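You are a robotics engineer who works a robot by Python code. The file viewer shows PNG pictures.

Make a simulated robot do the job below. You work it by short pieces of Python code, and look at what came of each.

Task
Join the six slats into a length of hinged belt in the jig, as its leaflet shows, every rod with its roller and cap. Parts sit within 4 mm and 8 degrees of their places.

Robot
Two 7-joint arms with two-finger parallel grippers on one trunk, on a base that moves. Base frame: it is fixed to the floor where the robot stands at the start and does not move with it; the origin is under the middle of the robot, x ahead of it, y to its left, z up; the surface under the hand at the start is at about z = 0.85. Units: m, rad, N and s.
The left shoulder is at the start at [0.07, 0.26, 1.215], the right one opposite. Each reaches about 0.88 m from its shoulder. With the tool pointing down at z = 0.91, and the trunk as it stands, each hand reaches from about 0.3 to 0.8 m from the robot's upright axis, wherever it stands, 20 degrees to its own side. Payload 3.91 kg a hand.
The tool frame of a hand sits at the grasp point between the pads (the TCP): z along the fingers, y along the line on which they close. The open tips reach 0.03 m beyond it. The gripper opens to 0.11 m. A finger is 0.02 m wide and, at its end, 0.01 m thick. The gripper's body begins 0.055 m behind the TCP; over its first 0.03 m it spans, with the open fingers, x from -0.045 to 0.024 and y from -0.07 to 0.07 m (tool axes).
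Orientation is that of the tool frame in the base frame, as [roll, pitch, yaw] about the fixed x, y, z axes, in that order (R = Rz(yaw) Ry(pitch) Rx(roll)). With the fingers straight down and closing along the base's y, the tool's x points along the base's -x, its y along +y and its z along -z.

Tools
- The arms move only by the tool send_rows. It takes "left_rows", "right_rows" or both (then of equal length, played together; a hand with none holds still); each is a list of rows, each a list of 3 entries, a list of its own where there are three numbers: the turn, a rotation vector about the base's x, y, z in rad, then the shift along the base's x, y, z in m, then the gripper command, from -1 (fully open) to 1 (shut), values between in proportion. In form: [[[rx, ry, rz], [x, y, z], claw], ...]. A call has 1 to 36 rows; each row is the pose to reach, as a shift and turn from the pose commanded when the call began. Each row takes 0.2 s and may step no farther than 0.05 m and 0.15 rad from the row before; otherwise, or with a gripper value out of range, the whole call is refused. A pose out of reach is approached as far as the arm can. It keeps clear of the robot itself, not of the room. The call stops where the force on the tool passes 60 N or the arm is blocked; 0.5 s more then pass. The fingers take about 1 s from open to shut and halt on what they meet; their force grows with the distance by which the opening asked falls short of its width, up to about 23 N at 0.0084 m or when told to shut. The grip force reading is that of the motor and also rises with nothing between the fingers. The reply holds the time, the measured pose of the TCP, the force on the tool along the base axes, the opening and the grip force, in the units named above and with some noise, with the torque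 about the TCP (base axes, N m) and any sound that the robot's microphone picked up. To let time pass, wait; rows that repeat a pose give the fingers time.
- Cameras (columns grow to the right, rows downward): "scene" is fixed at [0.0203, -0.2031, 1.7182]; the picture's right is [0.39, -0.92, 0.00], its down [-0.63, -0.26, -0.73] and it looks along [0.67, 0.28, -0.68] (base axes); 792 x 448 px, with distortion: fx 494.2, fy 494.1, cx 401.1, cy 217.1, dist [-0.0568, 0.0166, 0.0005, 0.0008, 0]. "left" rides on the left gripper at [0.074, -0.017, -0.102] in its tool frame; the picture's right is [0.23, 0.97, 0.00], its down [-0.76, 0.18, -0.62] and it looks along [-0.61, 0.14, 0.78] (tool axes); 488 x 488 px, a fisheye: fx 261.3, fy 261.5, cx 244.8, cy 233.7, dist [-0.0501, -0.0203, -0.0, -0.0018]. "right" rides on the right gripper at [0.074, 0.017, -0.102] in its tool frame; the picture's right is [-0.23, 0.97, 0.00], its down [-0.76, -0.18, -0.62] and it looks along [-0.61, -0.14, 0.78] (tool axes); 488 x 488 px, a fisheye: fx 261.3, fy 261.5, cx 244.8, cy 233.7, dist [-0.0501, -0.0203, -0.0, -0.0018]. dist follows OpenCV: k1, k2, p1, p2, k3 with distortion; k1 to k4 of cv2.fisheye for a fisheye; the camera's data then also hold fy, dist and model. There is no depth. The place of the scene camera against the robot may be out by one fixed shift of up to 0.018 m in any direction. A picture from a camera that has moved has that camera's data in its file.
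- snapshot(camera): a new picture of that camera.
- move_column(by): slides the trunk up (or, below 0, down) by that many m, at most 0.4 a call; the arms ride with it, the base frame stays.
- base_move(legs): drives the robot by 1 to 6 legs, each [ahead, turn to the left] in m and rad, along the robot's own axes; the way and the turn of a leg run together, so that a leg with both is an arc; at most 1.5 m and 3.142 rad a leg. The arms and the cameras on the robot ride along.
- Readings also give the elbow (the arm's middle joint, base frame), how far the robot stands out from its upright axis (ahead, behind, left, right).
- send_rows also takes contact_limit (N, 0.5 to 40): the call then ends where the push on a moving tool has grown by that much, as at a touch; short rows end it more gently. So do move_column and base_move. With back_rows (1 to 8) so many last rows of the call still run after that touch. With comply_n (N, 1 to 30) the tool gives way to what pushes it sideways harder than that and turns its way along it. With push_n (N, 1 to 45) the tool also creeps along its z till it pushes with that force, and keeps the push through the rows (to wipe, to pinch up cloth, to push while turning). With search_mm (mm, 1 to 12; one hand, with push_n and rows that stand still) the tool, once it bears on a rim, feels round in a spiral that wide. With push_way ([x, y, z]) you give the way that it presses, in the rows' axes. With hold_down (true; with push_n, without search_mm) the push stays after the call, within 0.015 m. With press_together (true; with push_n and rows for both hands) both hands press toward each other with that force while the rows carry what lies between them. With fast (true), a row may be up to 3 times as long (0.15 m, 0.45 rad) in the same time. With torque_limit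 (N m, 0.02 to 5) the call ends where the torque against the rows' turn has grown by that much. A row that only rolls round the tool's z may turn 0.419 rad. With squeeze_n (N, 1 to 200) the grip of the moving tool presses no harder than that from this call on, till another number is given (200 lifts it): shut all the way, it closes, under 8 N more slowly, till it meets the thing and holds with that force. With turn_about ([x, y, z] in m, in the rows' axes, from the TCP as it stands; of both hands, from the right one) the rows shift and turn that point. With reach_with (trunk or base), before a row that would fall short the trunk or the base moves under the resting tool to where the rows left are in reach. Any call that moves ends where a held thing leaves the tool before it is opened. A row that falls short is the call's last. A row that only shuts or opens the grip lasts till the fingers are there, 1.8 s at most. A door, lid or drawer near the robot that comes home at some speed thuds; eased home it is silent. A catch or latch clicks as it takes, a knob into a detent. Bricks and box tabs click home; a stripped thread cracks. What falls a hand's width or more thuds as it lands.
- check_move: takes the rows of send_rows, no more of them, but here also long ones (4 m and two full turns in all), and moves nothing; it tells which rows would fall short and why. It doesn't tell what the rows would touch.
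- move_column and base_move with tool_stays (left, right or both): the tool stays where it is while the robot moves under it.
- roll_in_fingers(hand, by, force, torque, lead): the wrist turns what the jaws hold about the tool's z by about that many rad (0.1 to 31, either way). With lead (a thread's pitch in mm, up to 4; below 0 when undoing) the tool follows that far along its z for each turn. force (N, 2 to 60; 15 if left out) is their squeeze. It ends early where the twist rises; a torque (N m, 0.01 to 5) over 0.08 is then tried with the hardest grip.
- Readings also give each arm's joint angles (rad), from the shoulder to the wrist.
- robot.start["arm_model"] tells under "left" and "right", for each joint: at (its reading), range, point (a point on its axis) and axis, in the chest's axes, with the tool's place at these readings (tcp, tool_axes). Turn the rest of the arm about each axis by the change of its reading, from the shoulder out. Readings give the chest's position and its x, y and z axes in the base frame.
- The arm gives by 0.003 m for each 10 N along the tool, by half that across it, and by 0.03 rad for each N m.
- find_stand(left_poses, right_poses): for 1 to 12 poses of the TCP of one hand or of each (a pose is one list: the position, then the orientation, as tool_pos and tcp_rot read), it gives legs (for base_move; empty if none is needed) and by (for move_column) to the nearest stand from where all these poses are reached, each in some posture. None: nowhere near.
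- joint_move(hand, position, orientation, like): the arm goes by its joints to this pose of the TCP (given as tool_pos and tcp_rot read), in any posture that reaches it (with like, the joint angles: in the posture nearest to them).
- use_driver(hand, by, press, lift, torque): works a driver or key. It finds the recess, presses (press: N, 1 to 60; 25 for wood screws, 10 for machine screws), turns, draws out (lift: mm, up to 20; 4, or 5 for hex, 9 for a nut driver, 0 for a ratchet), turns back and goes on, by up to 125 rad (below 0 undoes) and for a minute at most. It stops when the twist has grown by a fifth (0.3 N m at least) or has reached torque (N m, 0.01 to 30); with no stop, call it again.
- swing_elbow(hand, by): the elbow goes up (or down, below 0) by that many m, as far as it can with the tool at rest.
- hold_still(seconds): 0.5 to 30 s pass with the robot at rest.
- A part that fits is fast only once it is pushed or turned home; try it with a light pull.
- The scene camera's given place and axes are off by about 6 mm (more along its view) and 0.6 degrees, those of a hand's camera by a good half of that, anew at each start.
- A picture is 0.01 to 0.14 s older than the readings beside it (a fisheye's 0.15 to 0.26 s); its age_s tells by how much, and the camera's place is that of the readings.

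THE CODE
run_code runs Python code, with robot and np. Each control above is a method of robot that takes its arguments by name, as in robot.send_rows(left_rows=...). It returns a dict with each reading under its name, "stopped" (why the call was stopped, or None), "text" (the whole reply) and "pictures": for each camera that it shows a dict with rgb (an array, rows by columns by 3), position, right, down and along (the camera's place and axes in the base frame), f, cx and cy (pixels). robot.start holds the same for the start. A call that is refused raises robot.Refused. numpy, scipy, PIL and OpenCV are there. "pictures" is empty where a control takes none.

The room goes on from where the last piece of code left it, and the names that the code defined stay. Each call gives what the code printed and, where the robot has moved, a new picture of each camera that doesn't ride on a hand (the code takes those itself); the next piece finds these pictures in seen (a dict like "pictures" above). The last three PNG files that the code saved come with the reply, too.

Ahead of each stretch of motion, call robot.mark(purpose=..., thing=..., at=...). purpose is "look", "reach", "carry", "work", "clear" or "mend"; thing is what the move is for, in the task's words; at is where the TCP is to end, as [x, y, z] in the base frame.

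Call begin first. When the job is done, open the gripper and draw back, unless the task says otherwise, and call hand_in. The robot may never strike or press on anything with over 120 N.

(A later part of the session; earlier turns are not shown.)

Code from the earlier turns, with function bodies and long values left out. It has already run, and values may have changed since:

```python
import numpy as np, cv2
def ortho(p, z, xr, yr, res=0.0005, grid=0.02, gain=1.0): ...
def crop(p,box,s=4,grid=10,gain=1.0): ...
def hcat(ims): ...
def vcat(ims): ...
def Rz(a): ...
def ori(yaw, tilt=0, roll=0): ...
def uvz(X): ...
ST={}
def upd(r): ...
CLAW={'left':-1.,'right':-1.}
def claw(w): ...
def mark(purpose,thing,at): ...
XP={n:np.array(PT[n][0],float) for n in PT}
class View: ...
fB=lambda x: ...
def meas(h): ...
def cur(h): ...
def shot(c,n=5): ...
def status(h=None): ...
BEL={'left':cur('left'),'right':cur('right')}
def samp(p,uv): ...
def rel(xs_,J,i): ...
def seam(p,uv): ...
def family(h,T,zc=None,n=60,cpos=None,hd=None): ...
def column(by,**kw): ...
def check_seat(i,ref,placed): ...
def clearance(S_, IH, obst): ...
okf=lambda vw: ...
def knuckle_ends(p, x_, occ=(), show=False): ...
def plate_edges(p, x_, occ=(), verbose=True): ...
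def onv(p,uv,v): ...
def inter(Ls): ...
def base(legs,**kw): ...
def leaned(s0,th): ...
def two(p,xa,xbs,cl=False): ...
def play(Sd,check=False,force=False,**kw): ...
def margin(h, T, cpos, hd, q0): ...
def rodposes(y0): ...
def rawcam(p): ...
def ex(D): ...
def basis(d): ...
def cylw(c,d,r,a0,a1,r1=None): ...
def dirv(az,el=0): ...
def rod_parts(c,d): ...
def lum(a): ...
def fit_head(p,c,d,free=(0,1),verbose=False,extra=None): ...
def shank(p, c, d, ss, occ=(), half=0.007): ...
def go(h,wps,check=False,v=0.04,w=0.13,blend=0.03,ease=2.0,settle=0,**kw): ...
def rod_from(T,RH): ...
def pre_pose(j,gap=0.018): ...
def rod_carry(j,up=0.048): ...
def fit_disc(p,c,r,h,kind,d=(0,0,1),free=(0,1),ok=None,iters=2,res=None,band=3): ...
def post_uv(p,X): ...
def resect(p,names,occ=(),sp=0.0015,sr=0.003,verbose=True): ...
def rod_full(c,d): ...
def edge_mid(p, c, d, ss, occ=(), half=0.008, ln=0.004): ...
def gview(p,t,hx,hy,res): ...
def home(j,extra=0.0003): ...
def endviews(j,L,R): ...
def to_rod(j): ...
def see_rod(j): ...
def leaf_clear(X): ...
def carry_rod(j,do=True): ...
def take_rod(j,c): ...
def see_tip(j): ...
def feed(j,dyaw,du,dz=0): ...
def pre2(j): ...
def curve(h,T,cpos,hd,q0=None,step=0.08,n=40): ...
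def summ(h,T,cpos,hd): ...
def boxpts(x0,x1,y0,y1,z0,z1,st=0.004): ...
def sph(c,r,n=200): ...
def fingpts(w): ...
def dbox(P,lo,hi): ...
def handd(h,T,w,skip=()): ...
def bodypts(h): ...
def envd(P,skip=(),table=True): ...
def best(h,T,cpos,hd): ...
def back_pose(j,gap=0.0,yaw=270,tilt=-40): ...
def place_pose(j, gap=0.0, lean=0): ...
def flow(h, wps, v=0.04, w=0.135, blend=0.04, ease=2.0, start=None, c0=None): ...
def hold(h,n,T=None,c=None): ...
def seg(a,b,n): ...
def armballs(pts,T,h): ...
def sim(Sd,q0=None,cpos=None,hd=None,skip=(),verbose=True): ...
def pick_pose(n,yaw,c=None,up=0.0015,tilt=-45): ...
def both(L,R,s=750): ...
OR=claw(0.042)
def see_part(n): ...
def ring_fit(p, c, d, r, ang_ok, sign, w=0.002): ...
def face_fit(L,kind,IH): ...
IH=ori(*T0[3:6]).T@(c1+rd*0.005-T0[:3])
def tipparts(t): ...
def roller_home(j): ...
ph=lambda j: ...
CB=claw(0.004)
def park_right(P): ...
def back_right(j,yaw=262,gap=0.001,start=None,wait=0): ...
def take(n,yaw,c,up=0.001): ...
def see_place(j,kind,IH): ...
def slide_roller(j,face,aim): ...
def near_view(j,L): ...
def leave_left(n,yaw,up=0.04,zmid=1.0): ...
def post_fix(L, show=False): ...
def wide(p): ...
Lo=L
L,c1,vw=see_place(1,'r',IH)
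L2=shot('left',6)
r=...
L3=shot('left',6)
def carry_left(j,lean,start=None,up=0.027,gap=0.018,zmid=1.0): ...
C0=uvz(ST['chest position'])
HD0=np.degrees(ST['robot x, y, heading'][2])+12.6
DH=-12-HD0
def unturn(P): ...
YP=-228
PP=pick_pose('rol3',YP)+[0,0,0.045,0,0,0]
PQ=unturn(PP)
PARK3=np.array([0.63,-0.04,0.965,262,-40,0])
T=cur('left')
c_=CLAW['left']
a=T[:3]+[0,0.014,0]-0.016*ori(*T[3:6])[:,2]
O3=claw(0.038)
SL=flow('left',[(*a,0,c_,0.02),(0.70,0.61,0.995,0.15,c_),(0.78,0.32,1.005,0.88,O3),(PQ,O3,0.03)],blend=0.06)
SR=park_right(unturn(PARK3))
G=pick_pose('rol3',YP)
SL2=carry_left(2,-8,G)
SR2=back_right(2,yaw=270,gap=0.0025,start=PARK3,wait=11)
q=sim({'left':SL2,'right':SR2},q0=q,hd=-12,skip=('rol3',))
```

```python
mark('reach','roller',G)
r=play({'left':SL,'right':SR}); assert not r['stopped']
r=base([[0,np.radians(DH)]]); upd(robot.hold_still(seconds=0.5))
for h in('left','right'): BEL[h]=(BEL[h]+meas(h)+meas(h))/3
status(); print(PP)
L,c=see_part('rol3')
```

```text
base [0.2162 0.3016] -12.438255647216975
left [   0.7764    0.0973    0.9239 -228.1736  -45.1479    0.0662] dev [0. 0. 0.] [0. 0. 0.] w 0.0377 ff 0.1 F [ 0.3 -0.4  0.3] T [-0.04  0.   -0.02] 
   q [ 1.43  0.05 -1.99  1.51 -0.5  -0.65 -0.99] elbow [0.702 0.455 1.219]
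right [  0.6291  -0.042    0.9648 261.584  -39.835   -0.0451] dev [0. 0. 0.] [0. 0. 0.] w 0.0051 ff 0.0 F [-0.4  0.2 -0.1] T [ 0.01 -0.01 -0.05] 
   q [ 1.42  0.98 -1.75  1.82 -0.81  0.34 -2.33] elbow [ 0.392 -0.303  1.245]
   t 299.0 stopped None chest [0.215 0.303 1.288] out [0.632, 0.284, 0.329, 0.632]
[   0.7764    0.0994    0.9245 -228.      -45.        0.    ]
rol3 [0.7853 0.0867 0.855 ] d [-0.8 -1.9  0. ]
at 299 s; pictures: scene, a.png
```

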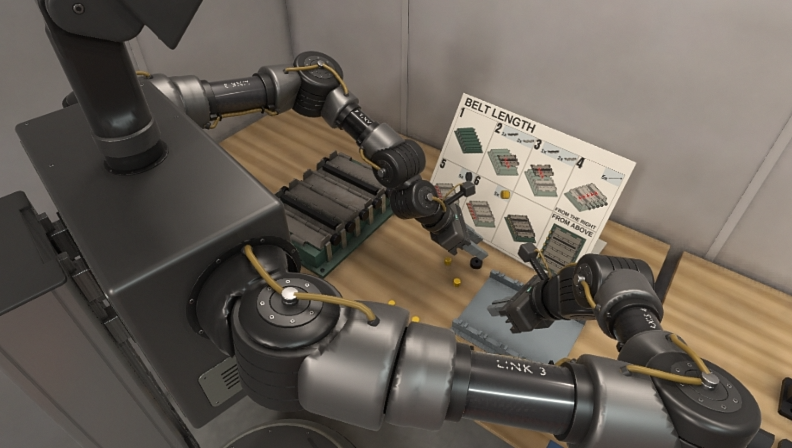

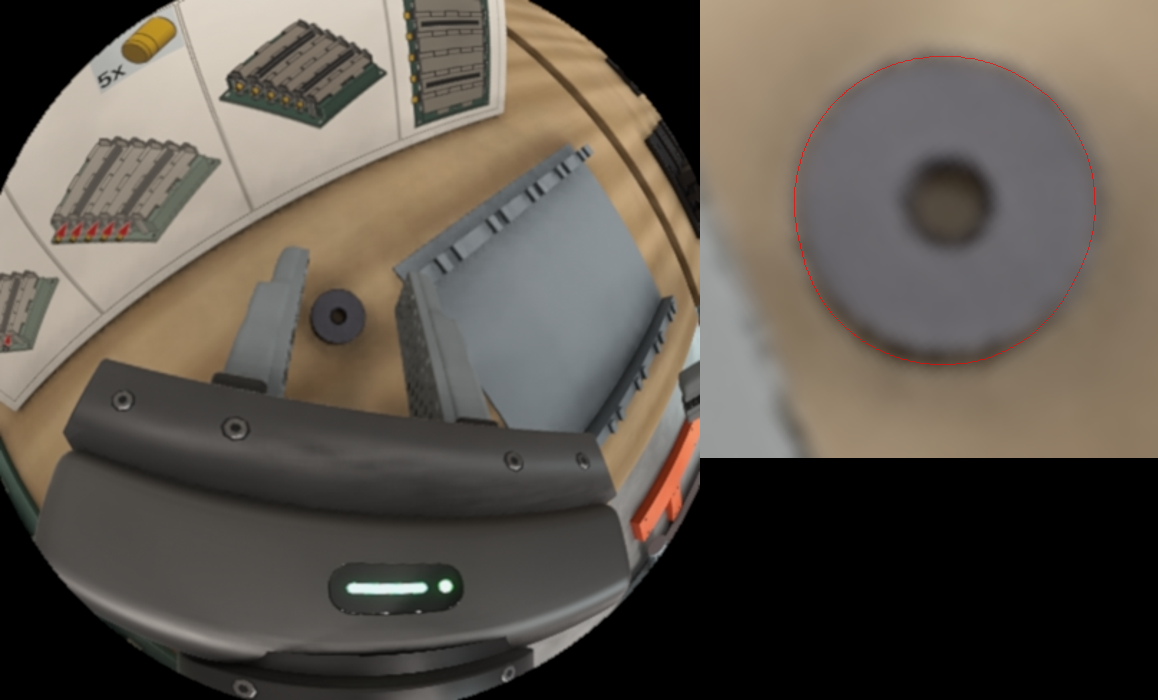

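```python
crop(L,(20,0,360,180),s=4,grid=0,gain=1.3).save('b.png')
G=take('rol3',YP,c)
SL=carry_left(2,-16); SR=back_right(2,yaw=270,gap=0.0022,wait=11); sim({'left':SL,'right':SR})
mark('carry','roller',place_pose(2,-0.015,-16))
r=play({'left':SL,'right':SR}); status()
L,c1,vw=see_place(2,'r',IH); post_fix(L); wide(L).save('c.png')
```

```text
F before [ 0.6  0.1 -0.6] w 0.0266 23.0 [ 0.1 -0.5 -0.5]
left err 0.0001@0 margin 0.30 j5@21 ev 0.860@22 body 31 cap4@0 fing 13 tray@0 arm 37 #6@22 q [ 1.17  1.26 -1.51  1.5  -1.07  0.71  0.61]
right err 0.0001@22 margin 0.44 j2@24 ev -0.030@24 body 68 belt@24 fing 2 belt@24 arm 150 #13@24 q [ 1.31  0.04 -1.73  1.34 -0.74  0.14 -2.09]
   rows 28 arms apart 100@1
left [  0.7263   0.6369   0.947  -89.8637  44.8934 -16.0392] dev [ 0.7 -0.6 -0.3] [ 0.27 -0.21 -0.08] w 0.0266 ff 23.2 F [ 0.1  0.1 -0.6] T [ 0.05  0.02 -0.04] 
   q [ 1.19  1.25 -1.55  1.5  -1.06  0.72  0.62] elbow [0.547 0.857 1.236]
right [  0.721    0.3266   0.9231 269.9003 -39.8563  -0.1012] dev [-0.4 -1.6 -0. ] [-0.2   0.29 -0.2 ] w 0.0051 ff 0.0 F [ 0.6 -2.6  0.4] T [-0.02  0.01 -0.03] 
   q [ 1.32  0.05 -1.73  1.35 -0.74  0.13 -2.07] elbow [ 0.588 -0.031  1.19 ]
   t 306.8 stopped None chest [0.215 0.303 1.287] out [0.571, 0.284, 0.672, 0.325]
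face [0.7225 0.6179 0.9335] d [-0.01 -0.    0.23] r 0.01359
camera shift [0.1  0.07 0.82] 35 {'u0': np.float64(0.2), 'u1': np.float64(0.2), 'z1': np.float64(-0.0), 'u2': np.float64(0.6), 'u3': np.float64(0.5), 'u4': np.float64(0.2), 'u5': np.float64(0.1)}
at 307 s; pictures: scene, b.png, a.png, c.png
```

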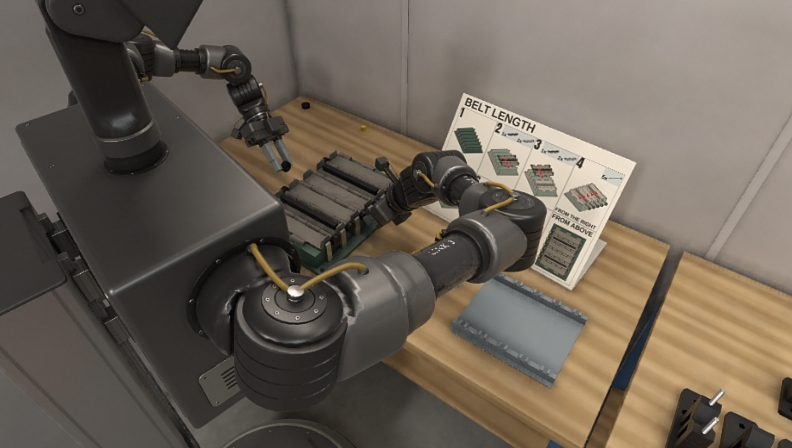

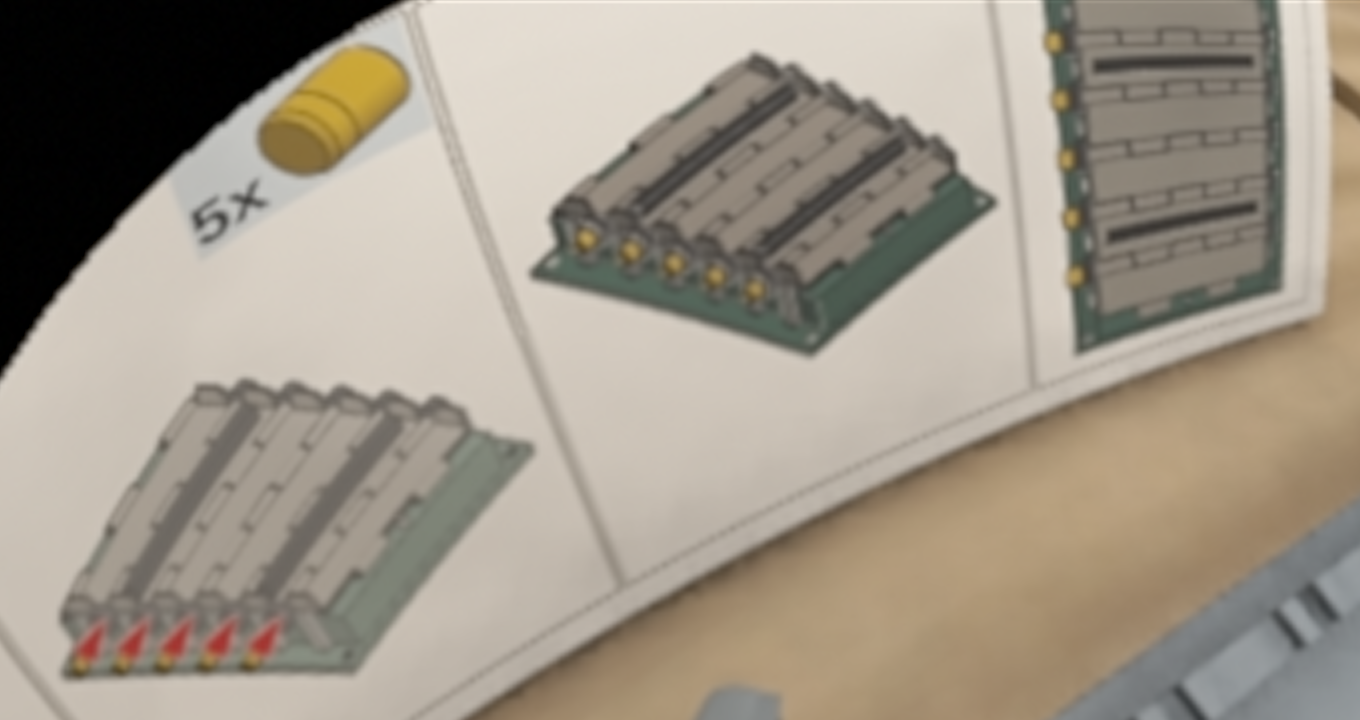

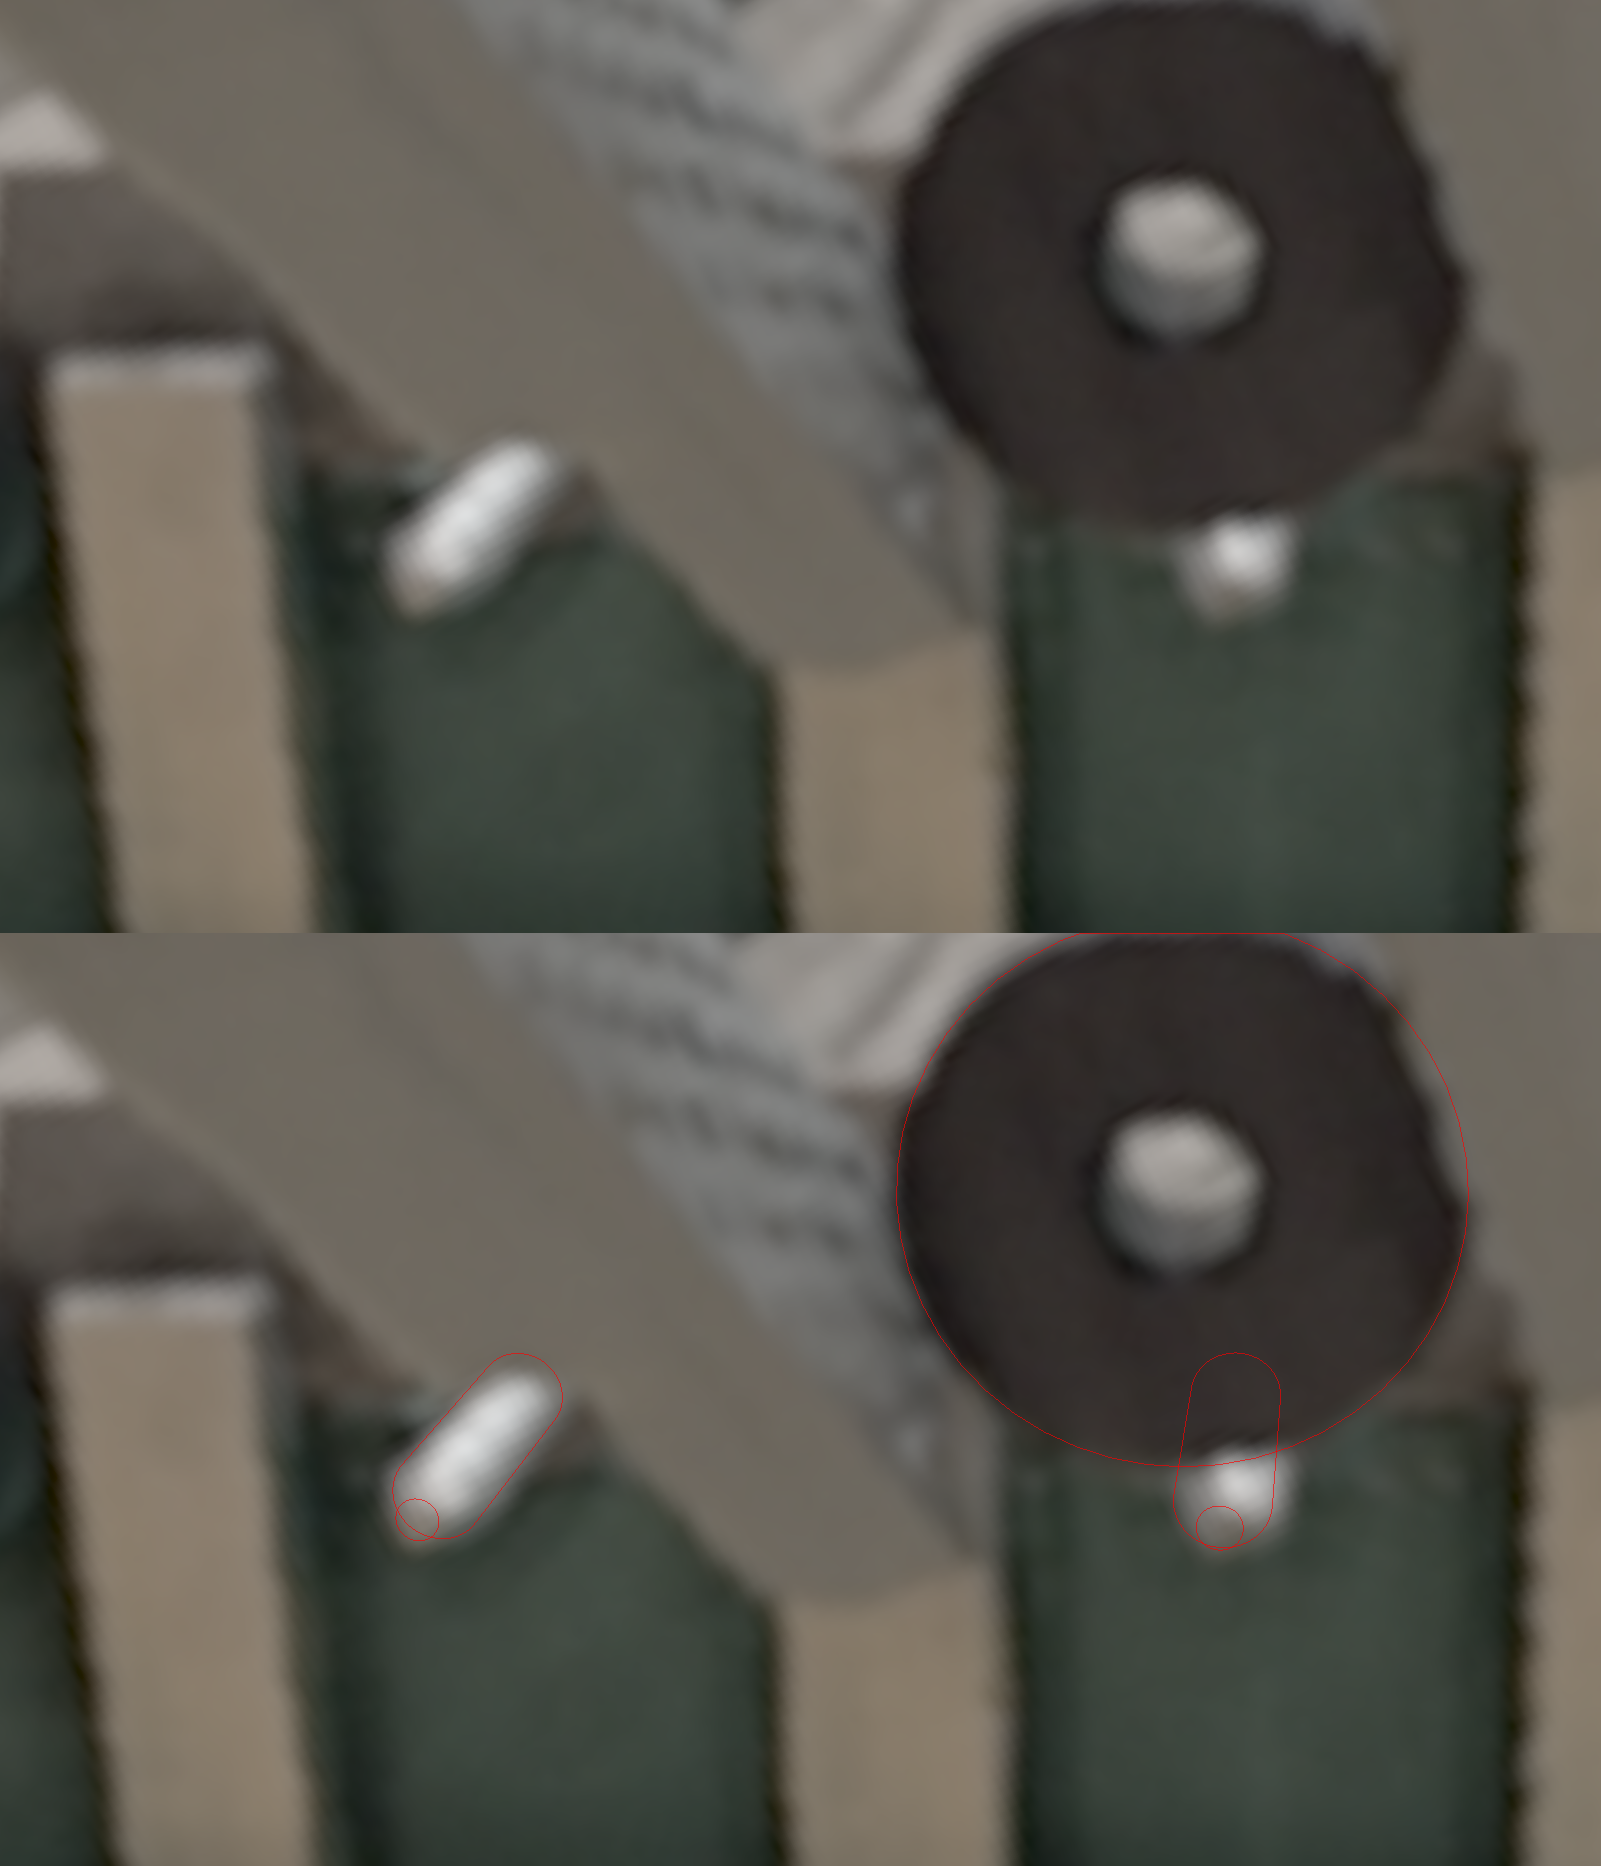

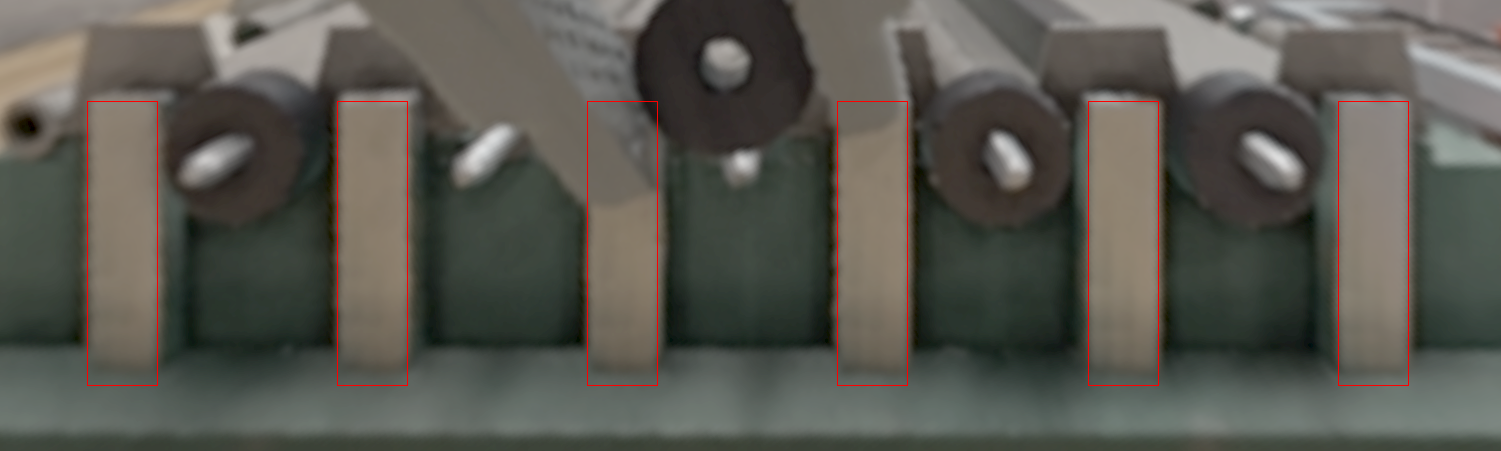

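```python
r=slide_roller(2,c1,(0.7214,0.9063)); L2=shot('left',6)
if not r['stopped']:
    r=roller_home(2)
L3=shot('left',6); hcat([near_view(2,L2),near_view(2,L3)]).save('a.png')
C0=uvz(ST['chest position']); print(C0)
for dz in (0.11,0.13,0.15):
  for y in (-145,-155,-165):
    G=pick_pose('rol5',y); c_=curve('left',G,C0-[0,0,dz],-12.4,step=0.2,n=14)
    print(dz,y,(round(max(x[1] for x in c_),2),round(c_[0][0][3],2)) if c_ else None,[(round(d,3),k) for d,k in handd('left',G,0.042,('rol5',))])
S_=shot('scene',10); c5,_=fit_disc(S_,XP['rol5'],0.0137,0.01,'k'); print(c5-XP['rol5'])
ortho(S_,0.85,(0.9,1.2),(0.6,1.05),res=0.0005,grid=0.05,gain=1.4).save('b.png')
```

```text
left [  0.7252   0.6042   0.9199 -89.8637  44.8934 -16.0392] dev [-0.1  0.9  0.2] [ 0.11 -0.15 -0.03] w 0.0266 ff 23.7 F [ 0.8 -0.  -1. ] T [ 0.01 -0.02 -0.03] 
   q [ 1.11  1.2  -1.52  1.53 -0.96  0.65  0.69] elbow [0.553 0.847 1.218]
right [  0.721    0.3266   0.9231 269.9003 -39.8563  -0.1012] dev [-0.4 -1.6 -0. ] [-0.2   0.29 -0.2 ] w 0.0051 ff 0.1 F [ 1.  -3.   0.6] T [-0.07 -0.02 -0.01] 
   q [ 1.32  0.05 -1.73  1.36 -0.74  0.13 -2.07] elbow [ 0.588 -0.031  1.19 ]
   t 309.7 stopped None chest [0.216 0.303 1.287] out [0.571, 0.284, 0.666, 0.325]
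left [  0.7252   0.6045   0.9199 -89.8637  44.8934 -16.0392] dev [-0.   1.5  1.3] [ 0.04 -0.08  0.01] w 0.0137 ff 0.1 F [ 0.5  2.1 -0.1] T [ 0.02 -0.02 -0.02] 
   q [ 1.11  1.2  -1.52  1.53 -0.97  0.65  0.69] elbow [0.552 0.848 1.217]
   t 313.8 stopped None chest [0.216 0.303 1.287] out [0.571, 0.284, 0.666, 0.325]
[0.2157 0.3031 1.2868]
0.11 -145 (np.float64(0.29), np.float64(0.42)) [(np.float64(0.037), 'table'), (np.float64(0.029), 'back')]
0.11 -155 (np.float64(0.45), np.float64(0.56)) [(np.float64(0.037), 'table'), (np.float64(0.033), 'back')]
0.11 -165 (np.float64(0.45), np.float64(0.55)) [(np.float64(0.037), 'table'), (np.float64(0.037), 'back')]
0.13 -145 (np.float64(0.51), np.float64(0.49)) [(np.float64(0.037), 'table'), (np.float64(0.029), 'back')]
0.13 -155 (np.float64(0.5), np.float64(0.62)) [(np.float64(0.037), 'table'), (np.float64(0.033), 'back')]
0.13 -165 (np.float64(0.48), np.float64(0.61)) [(np.float64(0.037), 'table'), (np.float64(0.037), 'back')]
0.15 -145 (np.float64(0.55), np.float64(0.54)) [(np.float64(0.037), 'table'), (np.float64(0.029), 'back')]
0.15 -155 (np.float64(0.54), np.float64(0.66)) [(np.float64(0.037), 'table'), (np.float64(0.033), 'back')]
0.15 -165 (np.float64(0.52), np.float64(0.65)) [(np.float64(0.037), 'table'), (np.float64(0.037), 'back')]
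[-0.0007 -0.0007  0.    ]
at 314 s; pictures: scene, a.png, b.png
```

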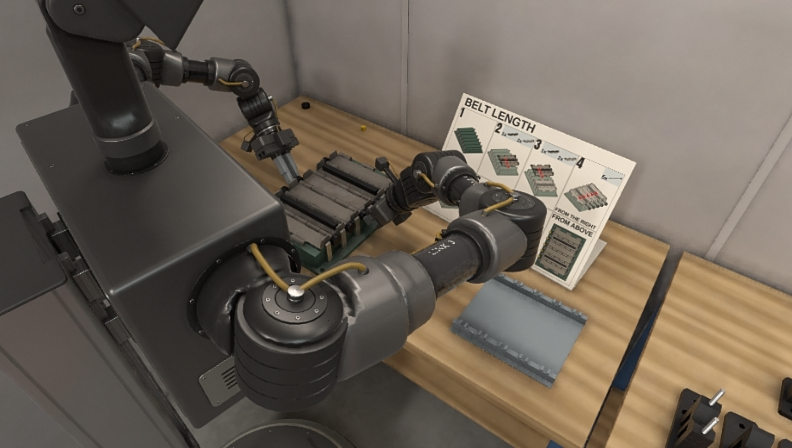

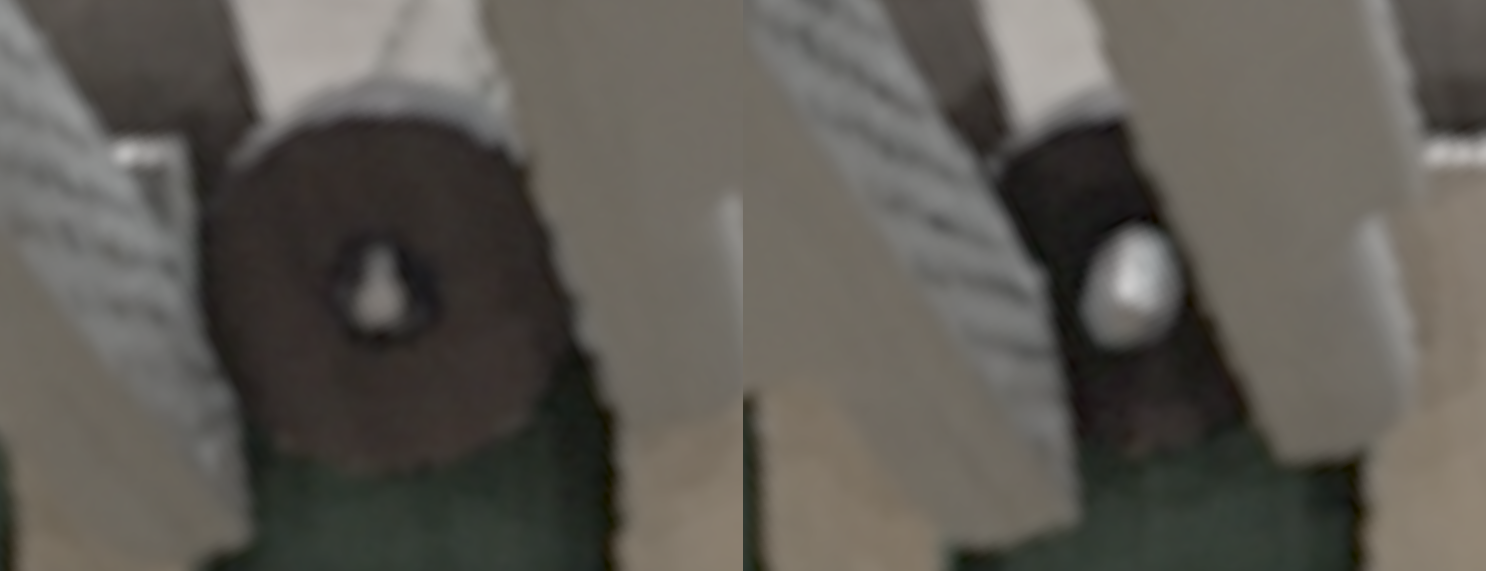

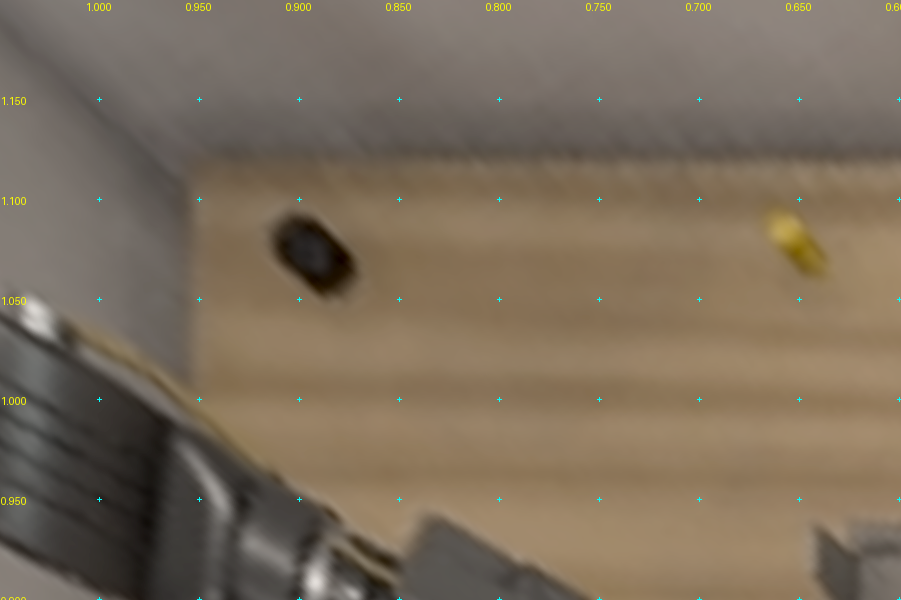

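```python
DZ=0.13; YP=-157; G=pick_pose('rol5',YP); PP=G+[0,0,0.045,0,0,0]; PQ=PP+[0,0,DZ,0,0,0]
T=cur('left'); c_=CLAW['left']; a=T[:3]+[0,0.014,0]-0.016*ori(*T[3:6])[:,2]
SL=flow('left',[(*a,0,c_,0.02),(0.86,0.72,1.01,0.5,OR),(PQ,OR,0.035)],blend=0.06)
def shift_right(j,yaw=270,gap=0.014,tilt=-40):
    T=cur('right'); E=back_pose(j,gap,yaw,tilt); return flow('right',[(T[0],E[1]-0.004,T[2],0.05,CB,0.012),(E[0],E[1]-0.004,E[2],0.95,CB,0.02),(E,CB,0.012)] if gap<0.008 else [(T[0],E[1],T[2],0.05,CB,0.012),(E,CB,0.02)],blend=0.008)
SR=shift_right(3,yaw=266)
q=sim({'left':SL,'right':SR}); print(play({'left':SL,'right':SR},check=True)['text'])
cl=C0-[0,0,DZ]
q=sim({'left':np.array([np.r_[PP,OR],np.r_[G,OR]]),'right':SR[-1:]},q0=q,cpos=cl,skip=('rol5',))
SL2=carry_left(3,-5,G); q=sim({'left':SL2,'right':np.array([np.r_[back_pose(3,0.002,266),CB]])},q0=q,cpos=cl,skip=('rol5',))
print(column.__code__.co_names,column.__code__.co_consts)
```

```text
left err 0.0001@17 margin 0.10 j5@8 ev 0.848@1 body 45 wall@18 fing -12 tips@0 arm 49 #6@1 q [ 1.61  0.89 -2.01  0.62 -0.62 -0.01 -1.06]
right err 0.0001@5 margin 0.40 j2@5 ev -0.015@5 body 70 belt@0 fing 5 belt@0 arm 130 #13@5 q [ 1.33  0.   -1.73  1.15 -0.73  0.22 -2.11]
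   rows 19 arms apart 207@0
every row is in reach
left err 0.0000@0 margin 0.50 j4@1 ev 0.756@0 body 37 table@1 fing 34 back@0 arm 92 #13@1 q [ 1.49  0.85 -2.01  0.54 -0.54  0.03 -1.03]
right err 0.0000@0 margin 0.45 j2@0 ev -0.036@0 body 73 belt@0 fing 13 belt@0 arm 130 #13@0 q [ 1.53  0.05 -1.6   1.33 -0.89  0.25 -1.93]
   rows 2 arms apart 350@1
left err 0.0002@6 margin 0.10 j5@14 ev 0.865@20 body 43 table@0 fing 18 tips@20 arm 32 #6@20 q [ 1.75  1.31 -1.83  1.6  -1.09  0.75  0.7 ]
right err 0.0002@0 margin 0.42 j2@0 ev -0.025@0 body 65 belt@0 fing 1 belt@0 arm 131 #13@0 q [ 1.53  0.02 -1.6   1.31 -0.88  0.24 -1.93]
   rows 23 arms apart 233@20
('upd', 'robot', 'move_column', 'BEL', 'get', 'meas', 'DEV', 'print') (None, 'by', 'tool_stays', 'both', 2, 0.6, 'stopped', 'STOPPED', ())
at 314 s; pictures: scene
```

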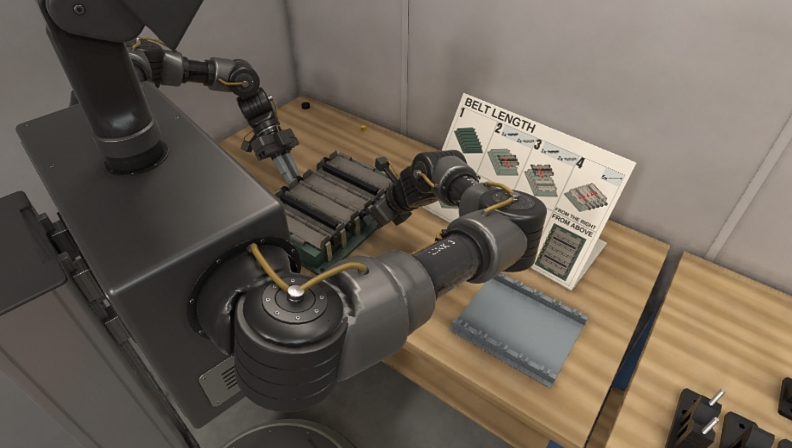

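```python
mark('reach','roller',G)
r=play({'left':SL,'right':SR}); assert not r['stopped']; status()
r=column(-DZ,tool_stays='right'); upd(robot.hold_still(seconds=0.5))
for h in('left','right'): BEL[h]=(BEL[h]+meas(h)+meas(h))/3
status(); print(PP)
L,c=see_part('rol5')
```

```text
left [   1.0526    0.8814    1.0551 -157.0906  -44.9118   -0.0025] dev [-0.5  1.   1.2] [-0.18  0.18 -0.01] w 0.042 ff 0.0 F [ 0.3 -0.3  0.2] T [0.01 0.02 0.01] 
   q [ 1.64  0.87 -2.16  0.63 -0.58  0.05 -0.96] elbow [0.656 0.755 1.291]
right [  0.7694   0.3156   0.9231 266.     -40.       0.    ] dev [-1.5  0.9 -1. ] [ 0.04 -0.13 -0.09] w 0.0051 ff 0.1 F [ 0.3 -0.9  0. ] T [ 0.03 -0.02  0.  ] 
   q [ 1.33  0.   -1.74  1.16 -0.73  0.22 -2.11] elbow [ 0.595 -0.018  1.192]
   t 318.0 stopped None chest [0.216 0.303 1.288] out [0.737, 0.284, 0.783, 0.323]
left [   1.052     0.8819    0.9262 -157.0596  -44.9003    0.1202] dev [-0.7  0.8  1.6] [0.05 0.01 0.15] w 0.042 ff 0.1 F [ 0.4 -0.6 -0.8] T [ 0.01  0.   -0.02] 
   q [ 1.63  0.87 -2.12  0.62 -0.59  0.04 -0.99] elbow [0.654 0.751 1.158]
right [  0.7691   0.3166   0.9225 266.0916 -40.0876  -0.0709] dev [-0.4  1.2 -0.4] [ 0.14 -0.06 -0.09] w 0.0051 ff 0.1 F [-0.6 -0.6 -0.3] T [ 0.01 -0.02  0.01] 
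   q [ 1.53  0.06 -1.6   1.34 -0.88  0.25 -1.93] elbow [ 0.601 -0.035  1.143]
   t 321.1 stopped None chest [0.216 0.303 1.158] out [0.737, 0.284, 0.784, 0.325]
[   1.0528    0.8809    0.9245 -157.      -45.        0.    ]
rol5 [1.0653 0.8833 0.855 ] d [-0.8 -3.2  0.1]
at 321 s; pictures: scene, a.png
```

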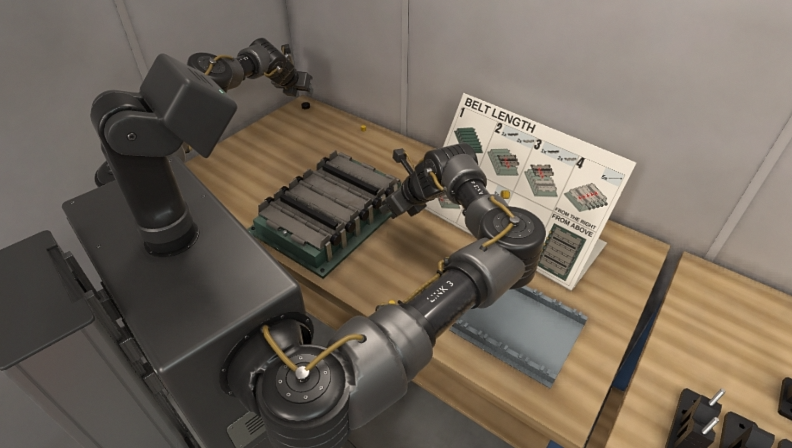

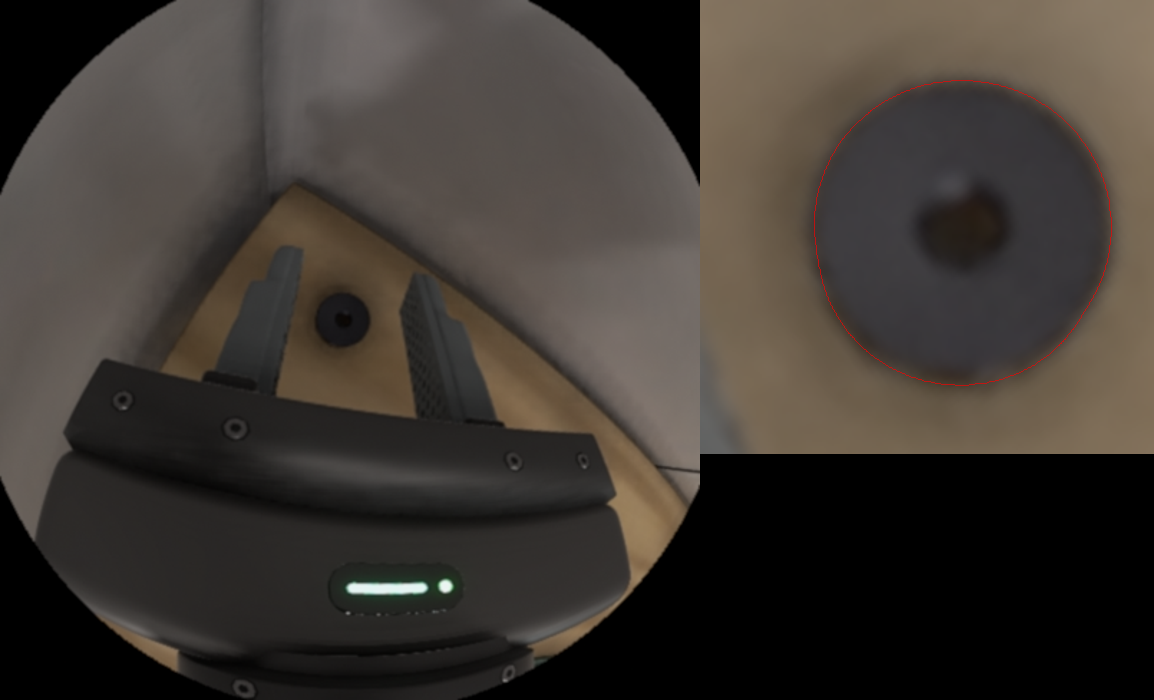

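```python
G=take('rol5',YP,c)
SL=carry_left(3,-10); E=back_pose(3,0.0032,266); SR=np.vstack([hold('right',10),flow('right',[(E,CB,0.004)])]); sim({'left':SL,'right':SR})
mark('carry','roller',place_pose(3,-0.015,-10))
r=play({'left':SL,'right':SR}); status()
L,c1,vw=see_place(3,'r',IH); post_fix(L); wide(L).save('c.png')
```

```text
F before [-0.2 -0.4  0. ] w 0.0269 23.2 [ 0.6 -0.1 -0.4]
left err 0.0014@12 margin 0.10 j5@10 ev 0.855@20 body 42 table@0 fing 17 tips@20 arm 42 #6@20 q [ 1.77  1.26 -1.87  1.53 -1.14  0.81  0.7 ]
right err 0.0000@0 margin 0.43 j2@14 ev -0.026@14 body 66 belt@14 fing 2 belt@14 arm 129 #13@0 q [ 1.53  0.02 -1.6   1.31 -0.88  0.24 -1.93]
   rows 23 arms apart 234@20
left [  0.7744   0.6364   0.9474 -90.108   45.0224  -9.9658] dev [ 0.4 -0.8 -0.1] [-0.22  0.04  0.07] w 0.0269 ff 22.7 F [ 0.3 -0.5 -0.4] T [0.01 0.02 0.03] 
   q [ 1.77  1.25 -1.9   1.52 -1.11  0.82  0.7 ] elbow [0.554 0.855 1.185]
right [  0.7694   0.3264   0.9231 266.     -40.       0.    ] dev [ 0.4 -0.2 -0.3] [ 0.09 -0.05 -0.03] w 0.0051 ff 0.0 F [ 0.  -0.2  0.8] T [-0.01 -0.03  0.03] 
   q [ 1.52  0.03 -1.61  1.32 -0.88  0.24 -1.93] elbow [ 0.603 -0.026  1.146]
   t 328.0 stopped None chest [0.215 0.304 1.163] out [0.605, 0.284, 0.676, 0.323]
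face [0.7722 0.6174 0.932 ] d [ 0.22 -0.   -1.36] r 0.01372
camera shift [ 0.23 -0.19  0.19] 36 {'u0': np.float64(0.8), 'z0': np.float64(-0.2), 'u1': np.float64(0.4), 'u2': np.float64(0.3), 'z2': np.float64(0.1), 'u3': np.float64(0.4), 'u4': np.float64(0.3), 'u5': np.float64(0.1)}
at 328 s; pictures: scene, a.png, c.png
```

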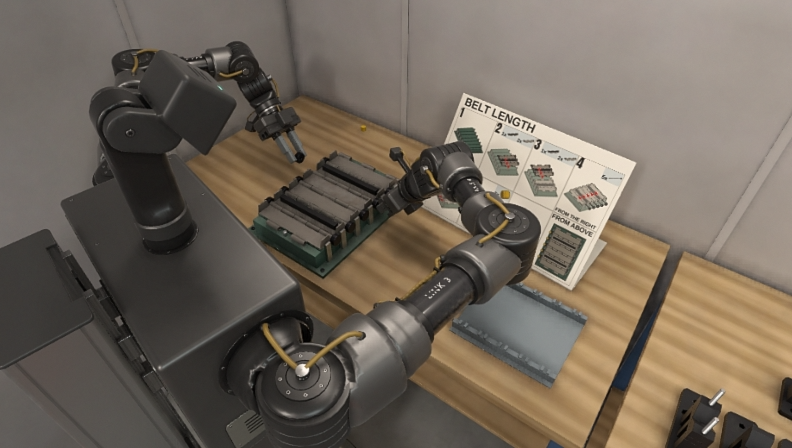

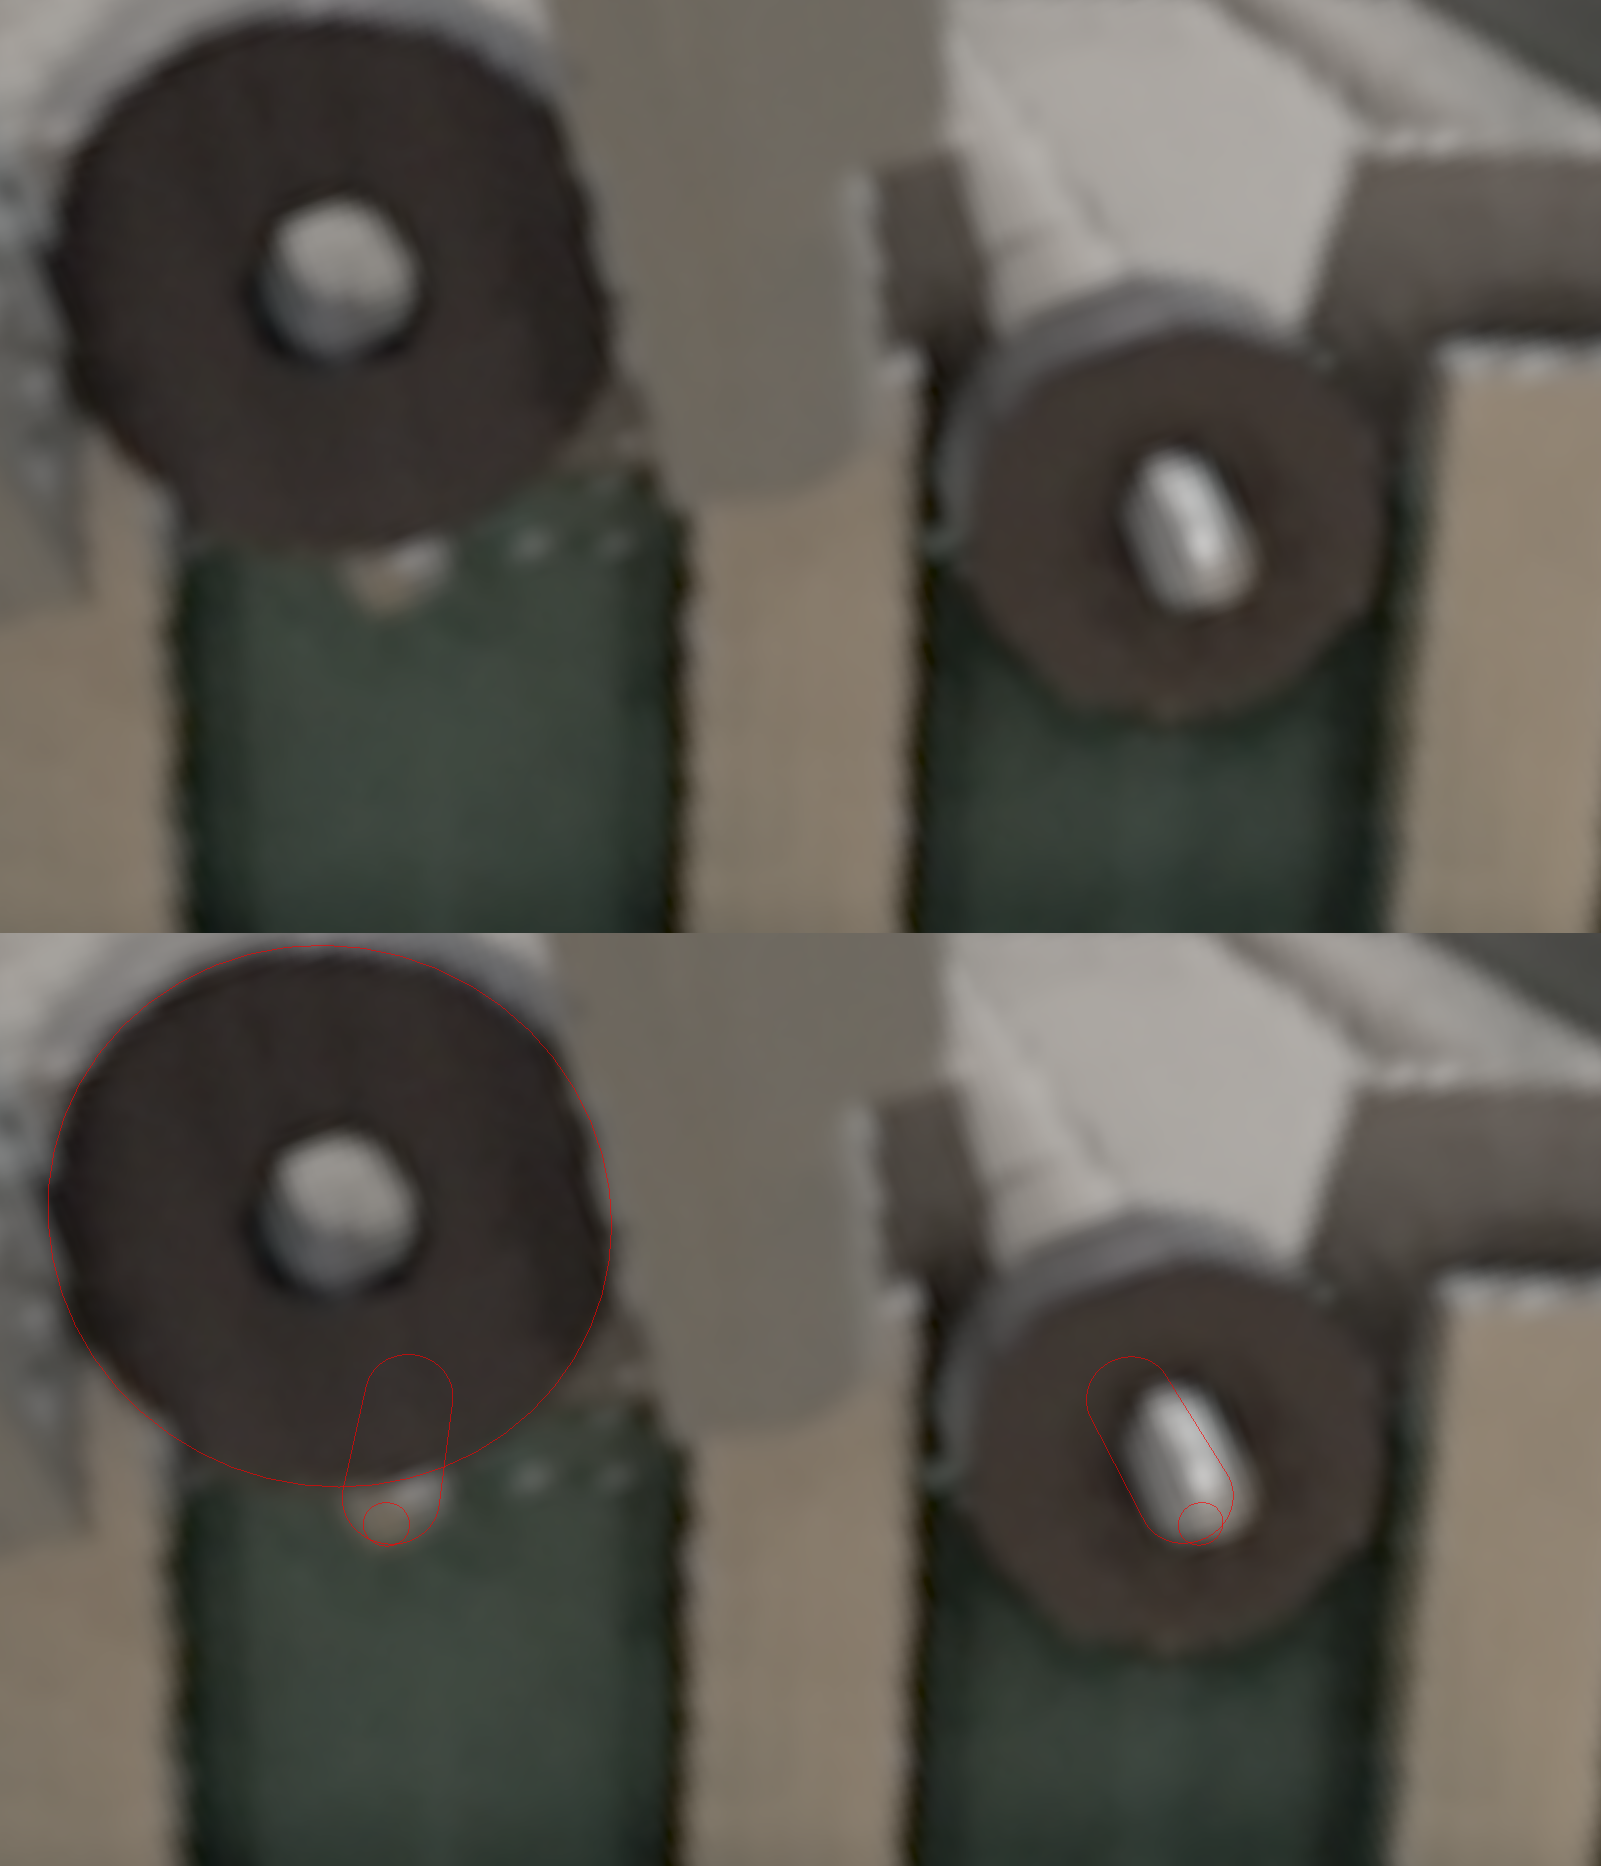

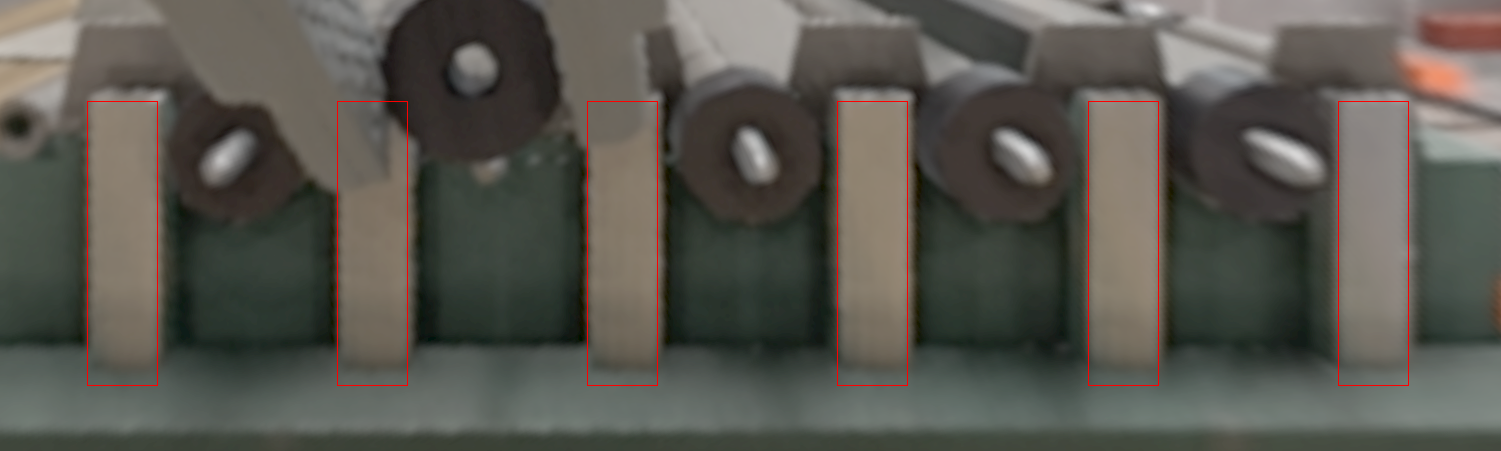

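```python
r=slide_roller(3,c1,(0.7715,0.9064)); L2=shot('left',6)
if not r['stopped']:
    r=roller_home(3)
L3=shot('left',6); hcat([near_view(3,L2),near_view(3,L3)]).save('a.png')
S_=shot('scene',10); View(S_,[0.72,0.57,0.906],0.09,0.13,0.0002,ax=(0,-1,0)).show(gain=1.6).save('b.png')
```

```text
left [  0.7737   0.6042   0.9219 -90.108   45.0224  -9.9658] dev [ 0.4 -0.8 -0.9] [-0.13 -0.    0.14] w 0.0269 ff 23.3 F [ 0.5  0.2 -0.7] T [0.02 0.03 0.02] 
   q [ 1.67  1.23 -1.86  1.59 -0.98  0.75  0.8 ] elbow [0.561 0.85  1.171]
right [  0.7694   0.3264   0.9231 266.     -40.       0.    ] dev [ 0.4 -0.2 -0.3] [ 0.09 -0.05 -0.03] w 0.0051 ff 0.2 F [ 0.1 -1.5 -0.7] T [-0.03 -0.01  0.04] 
   q [ 1.52  0.03 -1.61  1.32 -0.88  0.24 -1.93] elbow [ 0.603 -0.026  1.146]
   t 330.6 stopped None chest [0.215 0.304 1.163] out [0.605, 0.284, 0.675, 0.323]
STOPPED stopped in row 5 (left hand): the force on the tool changed by as much as was asked; the commanded pose now lies on the row's line, as far along as the tool got
stopped in row 5 (left hand): the force on the tool changed by as much as was asked; the commanded pose now lies on the row's line, as far along as the tool got
left [  0.7744   0.6052   0.9213 -90.2208  45.1097  -9.9459] dev [ 0.7  0.7 -0.6] [-0.11  0.09  0.02] w 0.014 ff 0.0 F [ 0.4 -0.1  0.3] T [-0.01 -0.01  0.03] 
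   q [ 1.66  1.23 -1.85  1.59 -0.99  0.75  0.8 ] elbow [0.562 0.854 1.168]
   t 334.9 stopped stopped in row 5 (left hand): the force on the tool changed by as much as was asked; the commanded pose now lies on the row's line, as far along as the tool got chest [0.215 0.304 1.163] out [0.605, 0.284, 0.675, 0.323]
at 335 s; pictures: scene, a.png, b.png
```

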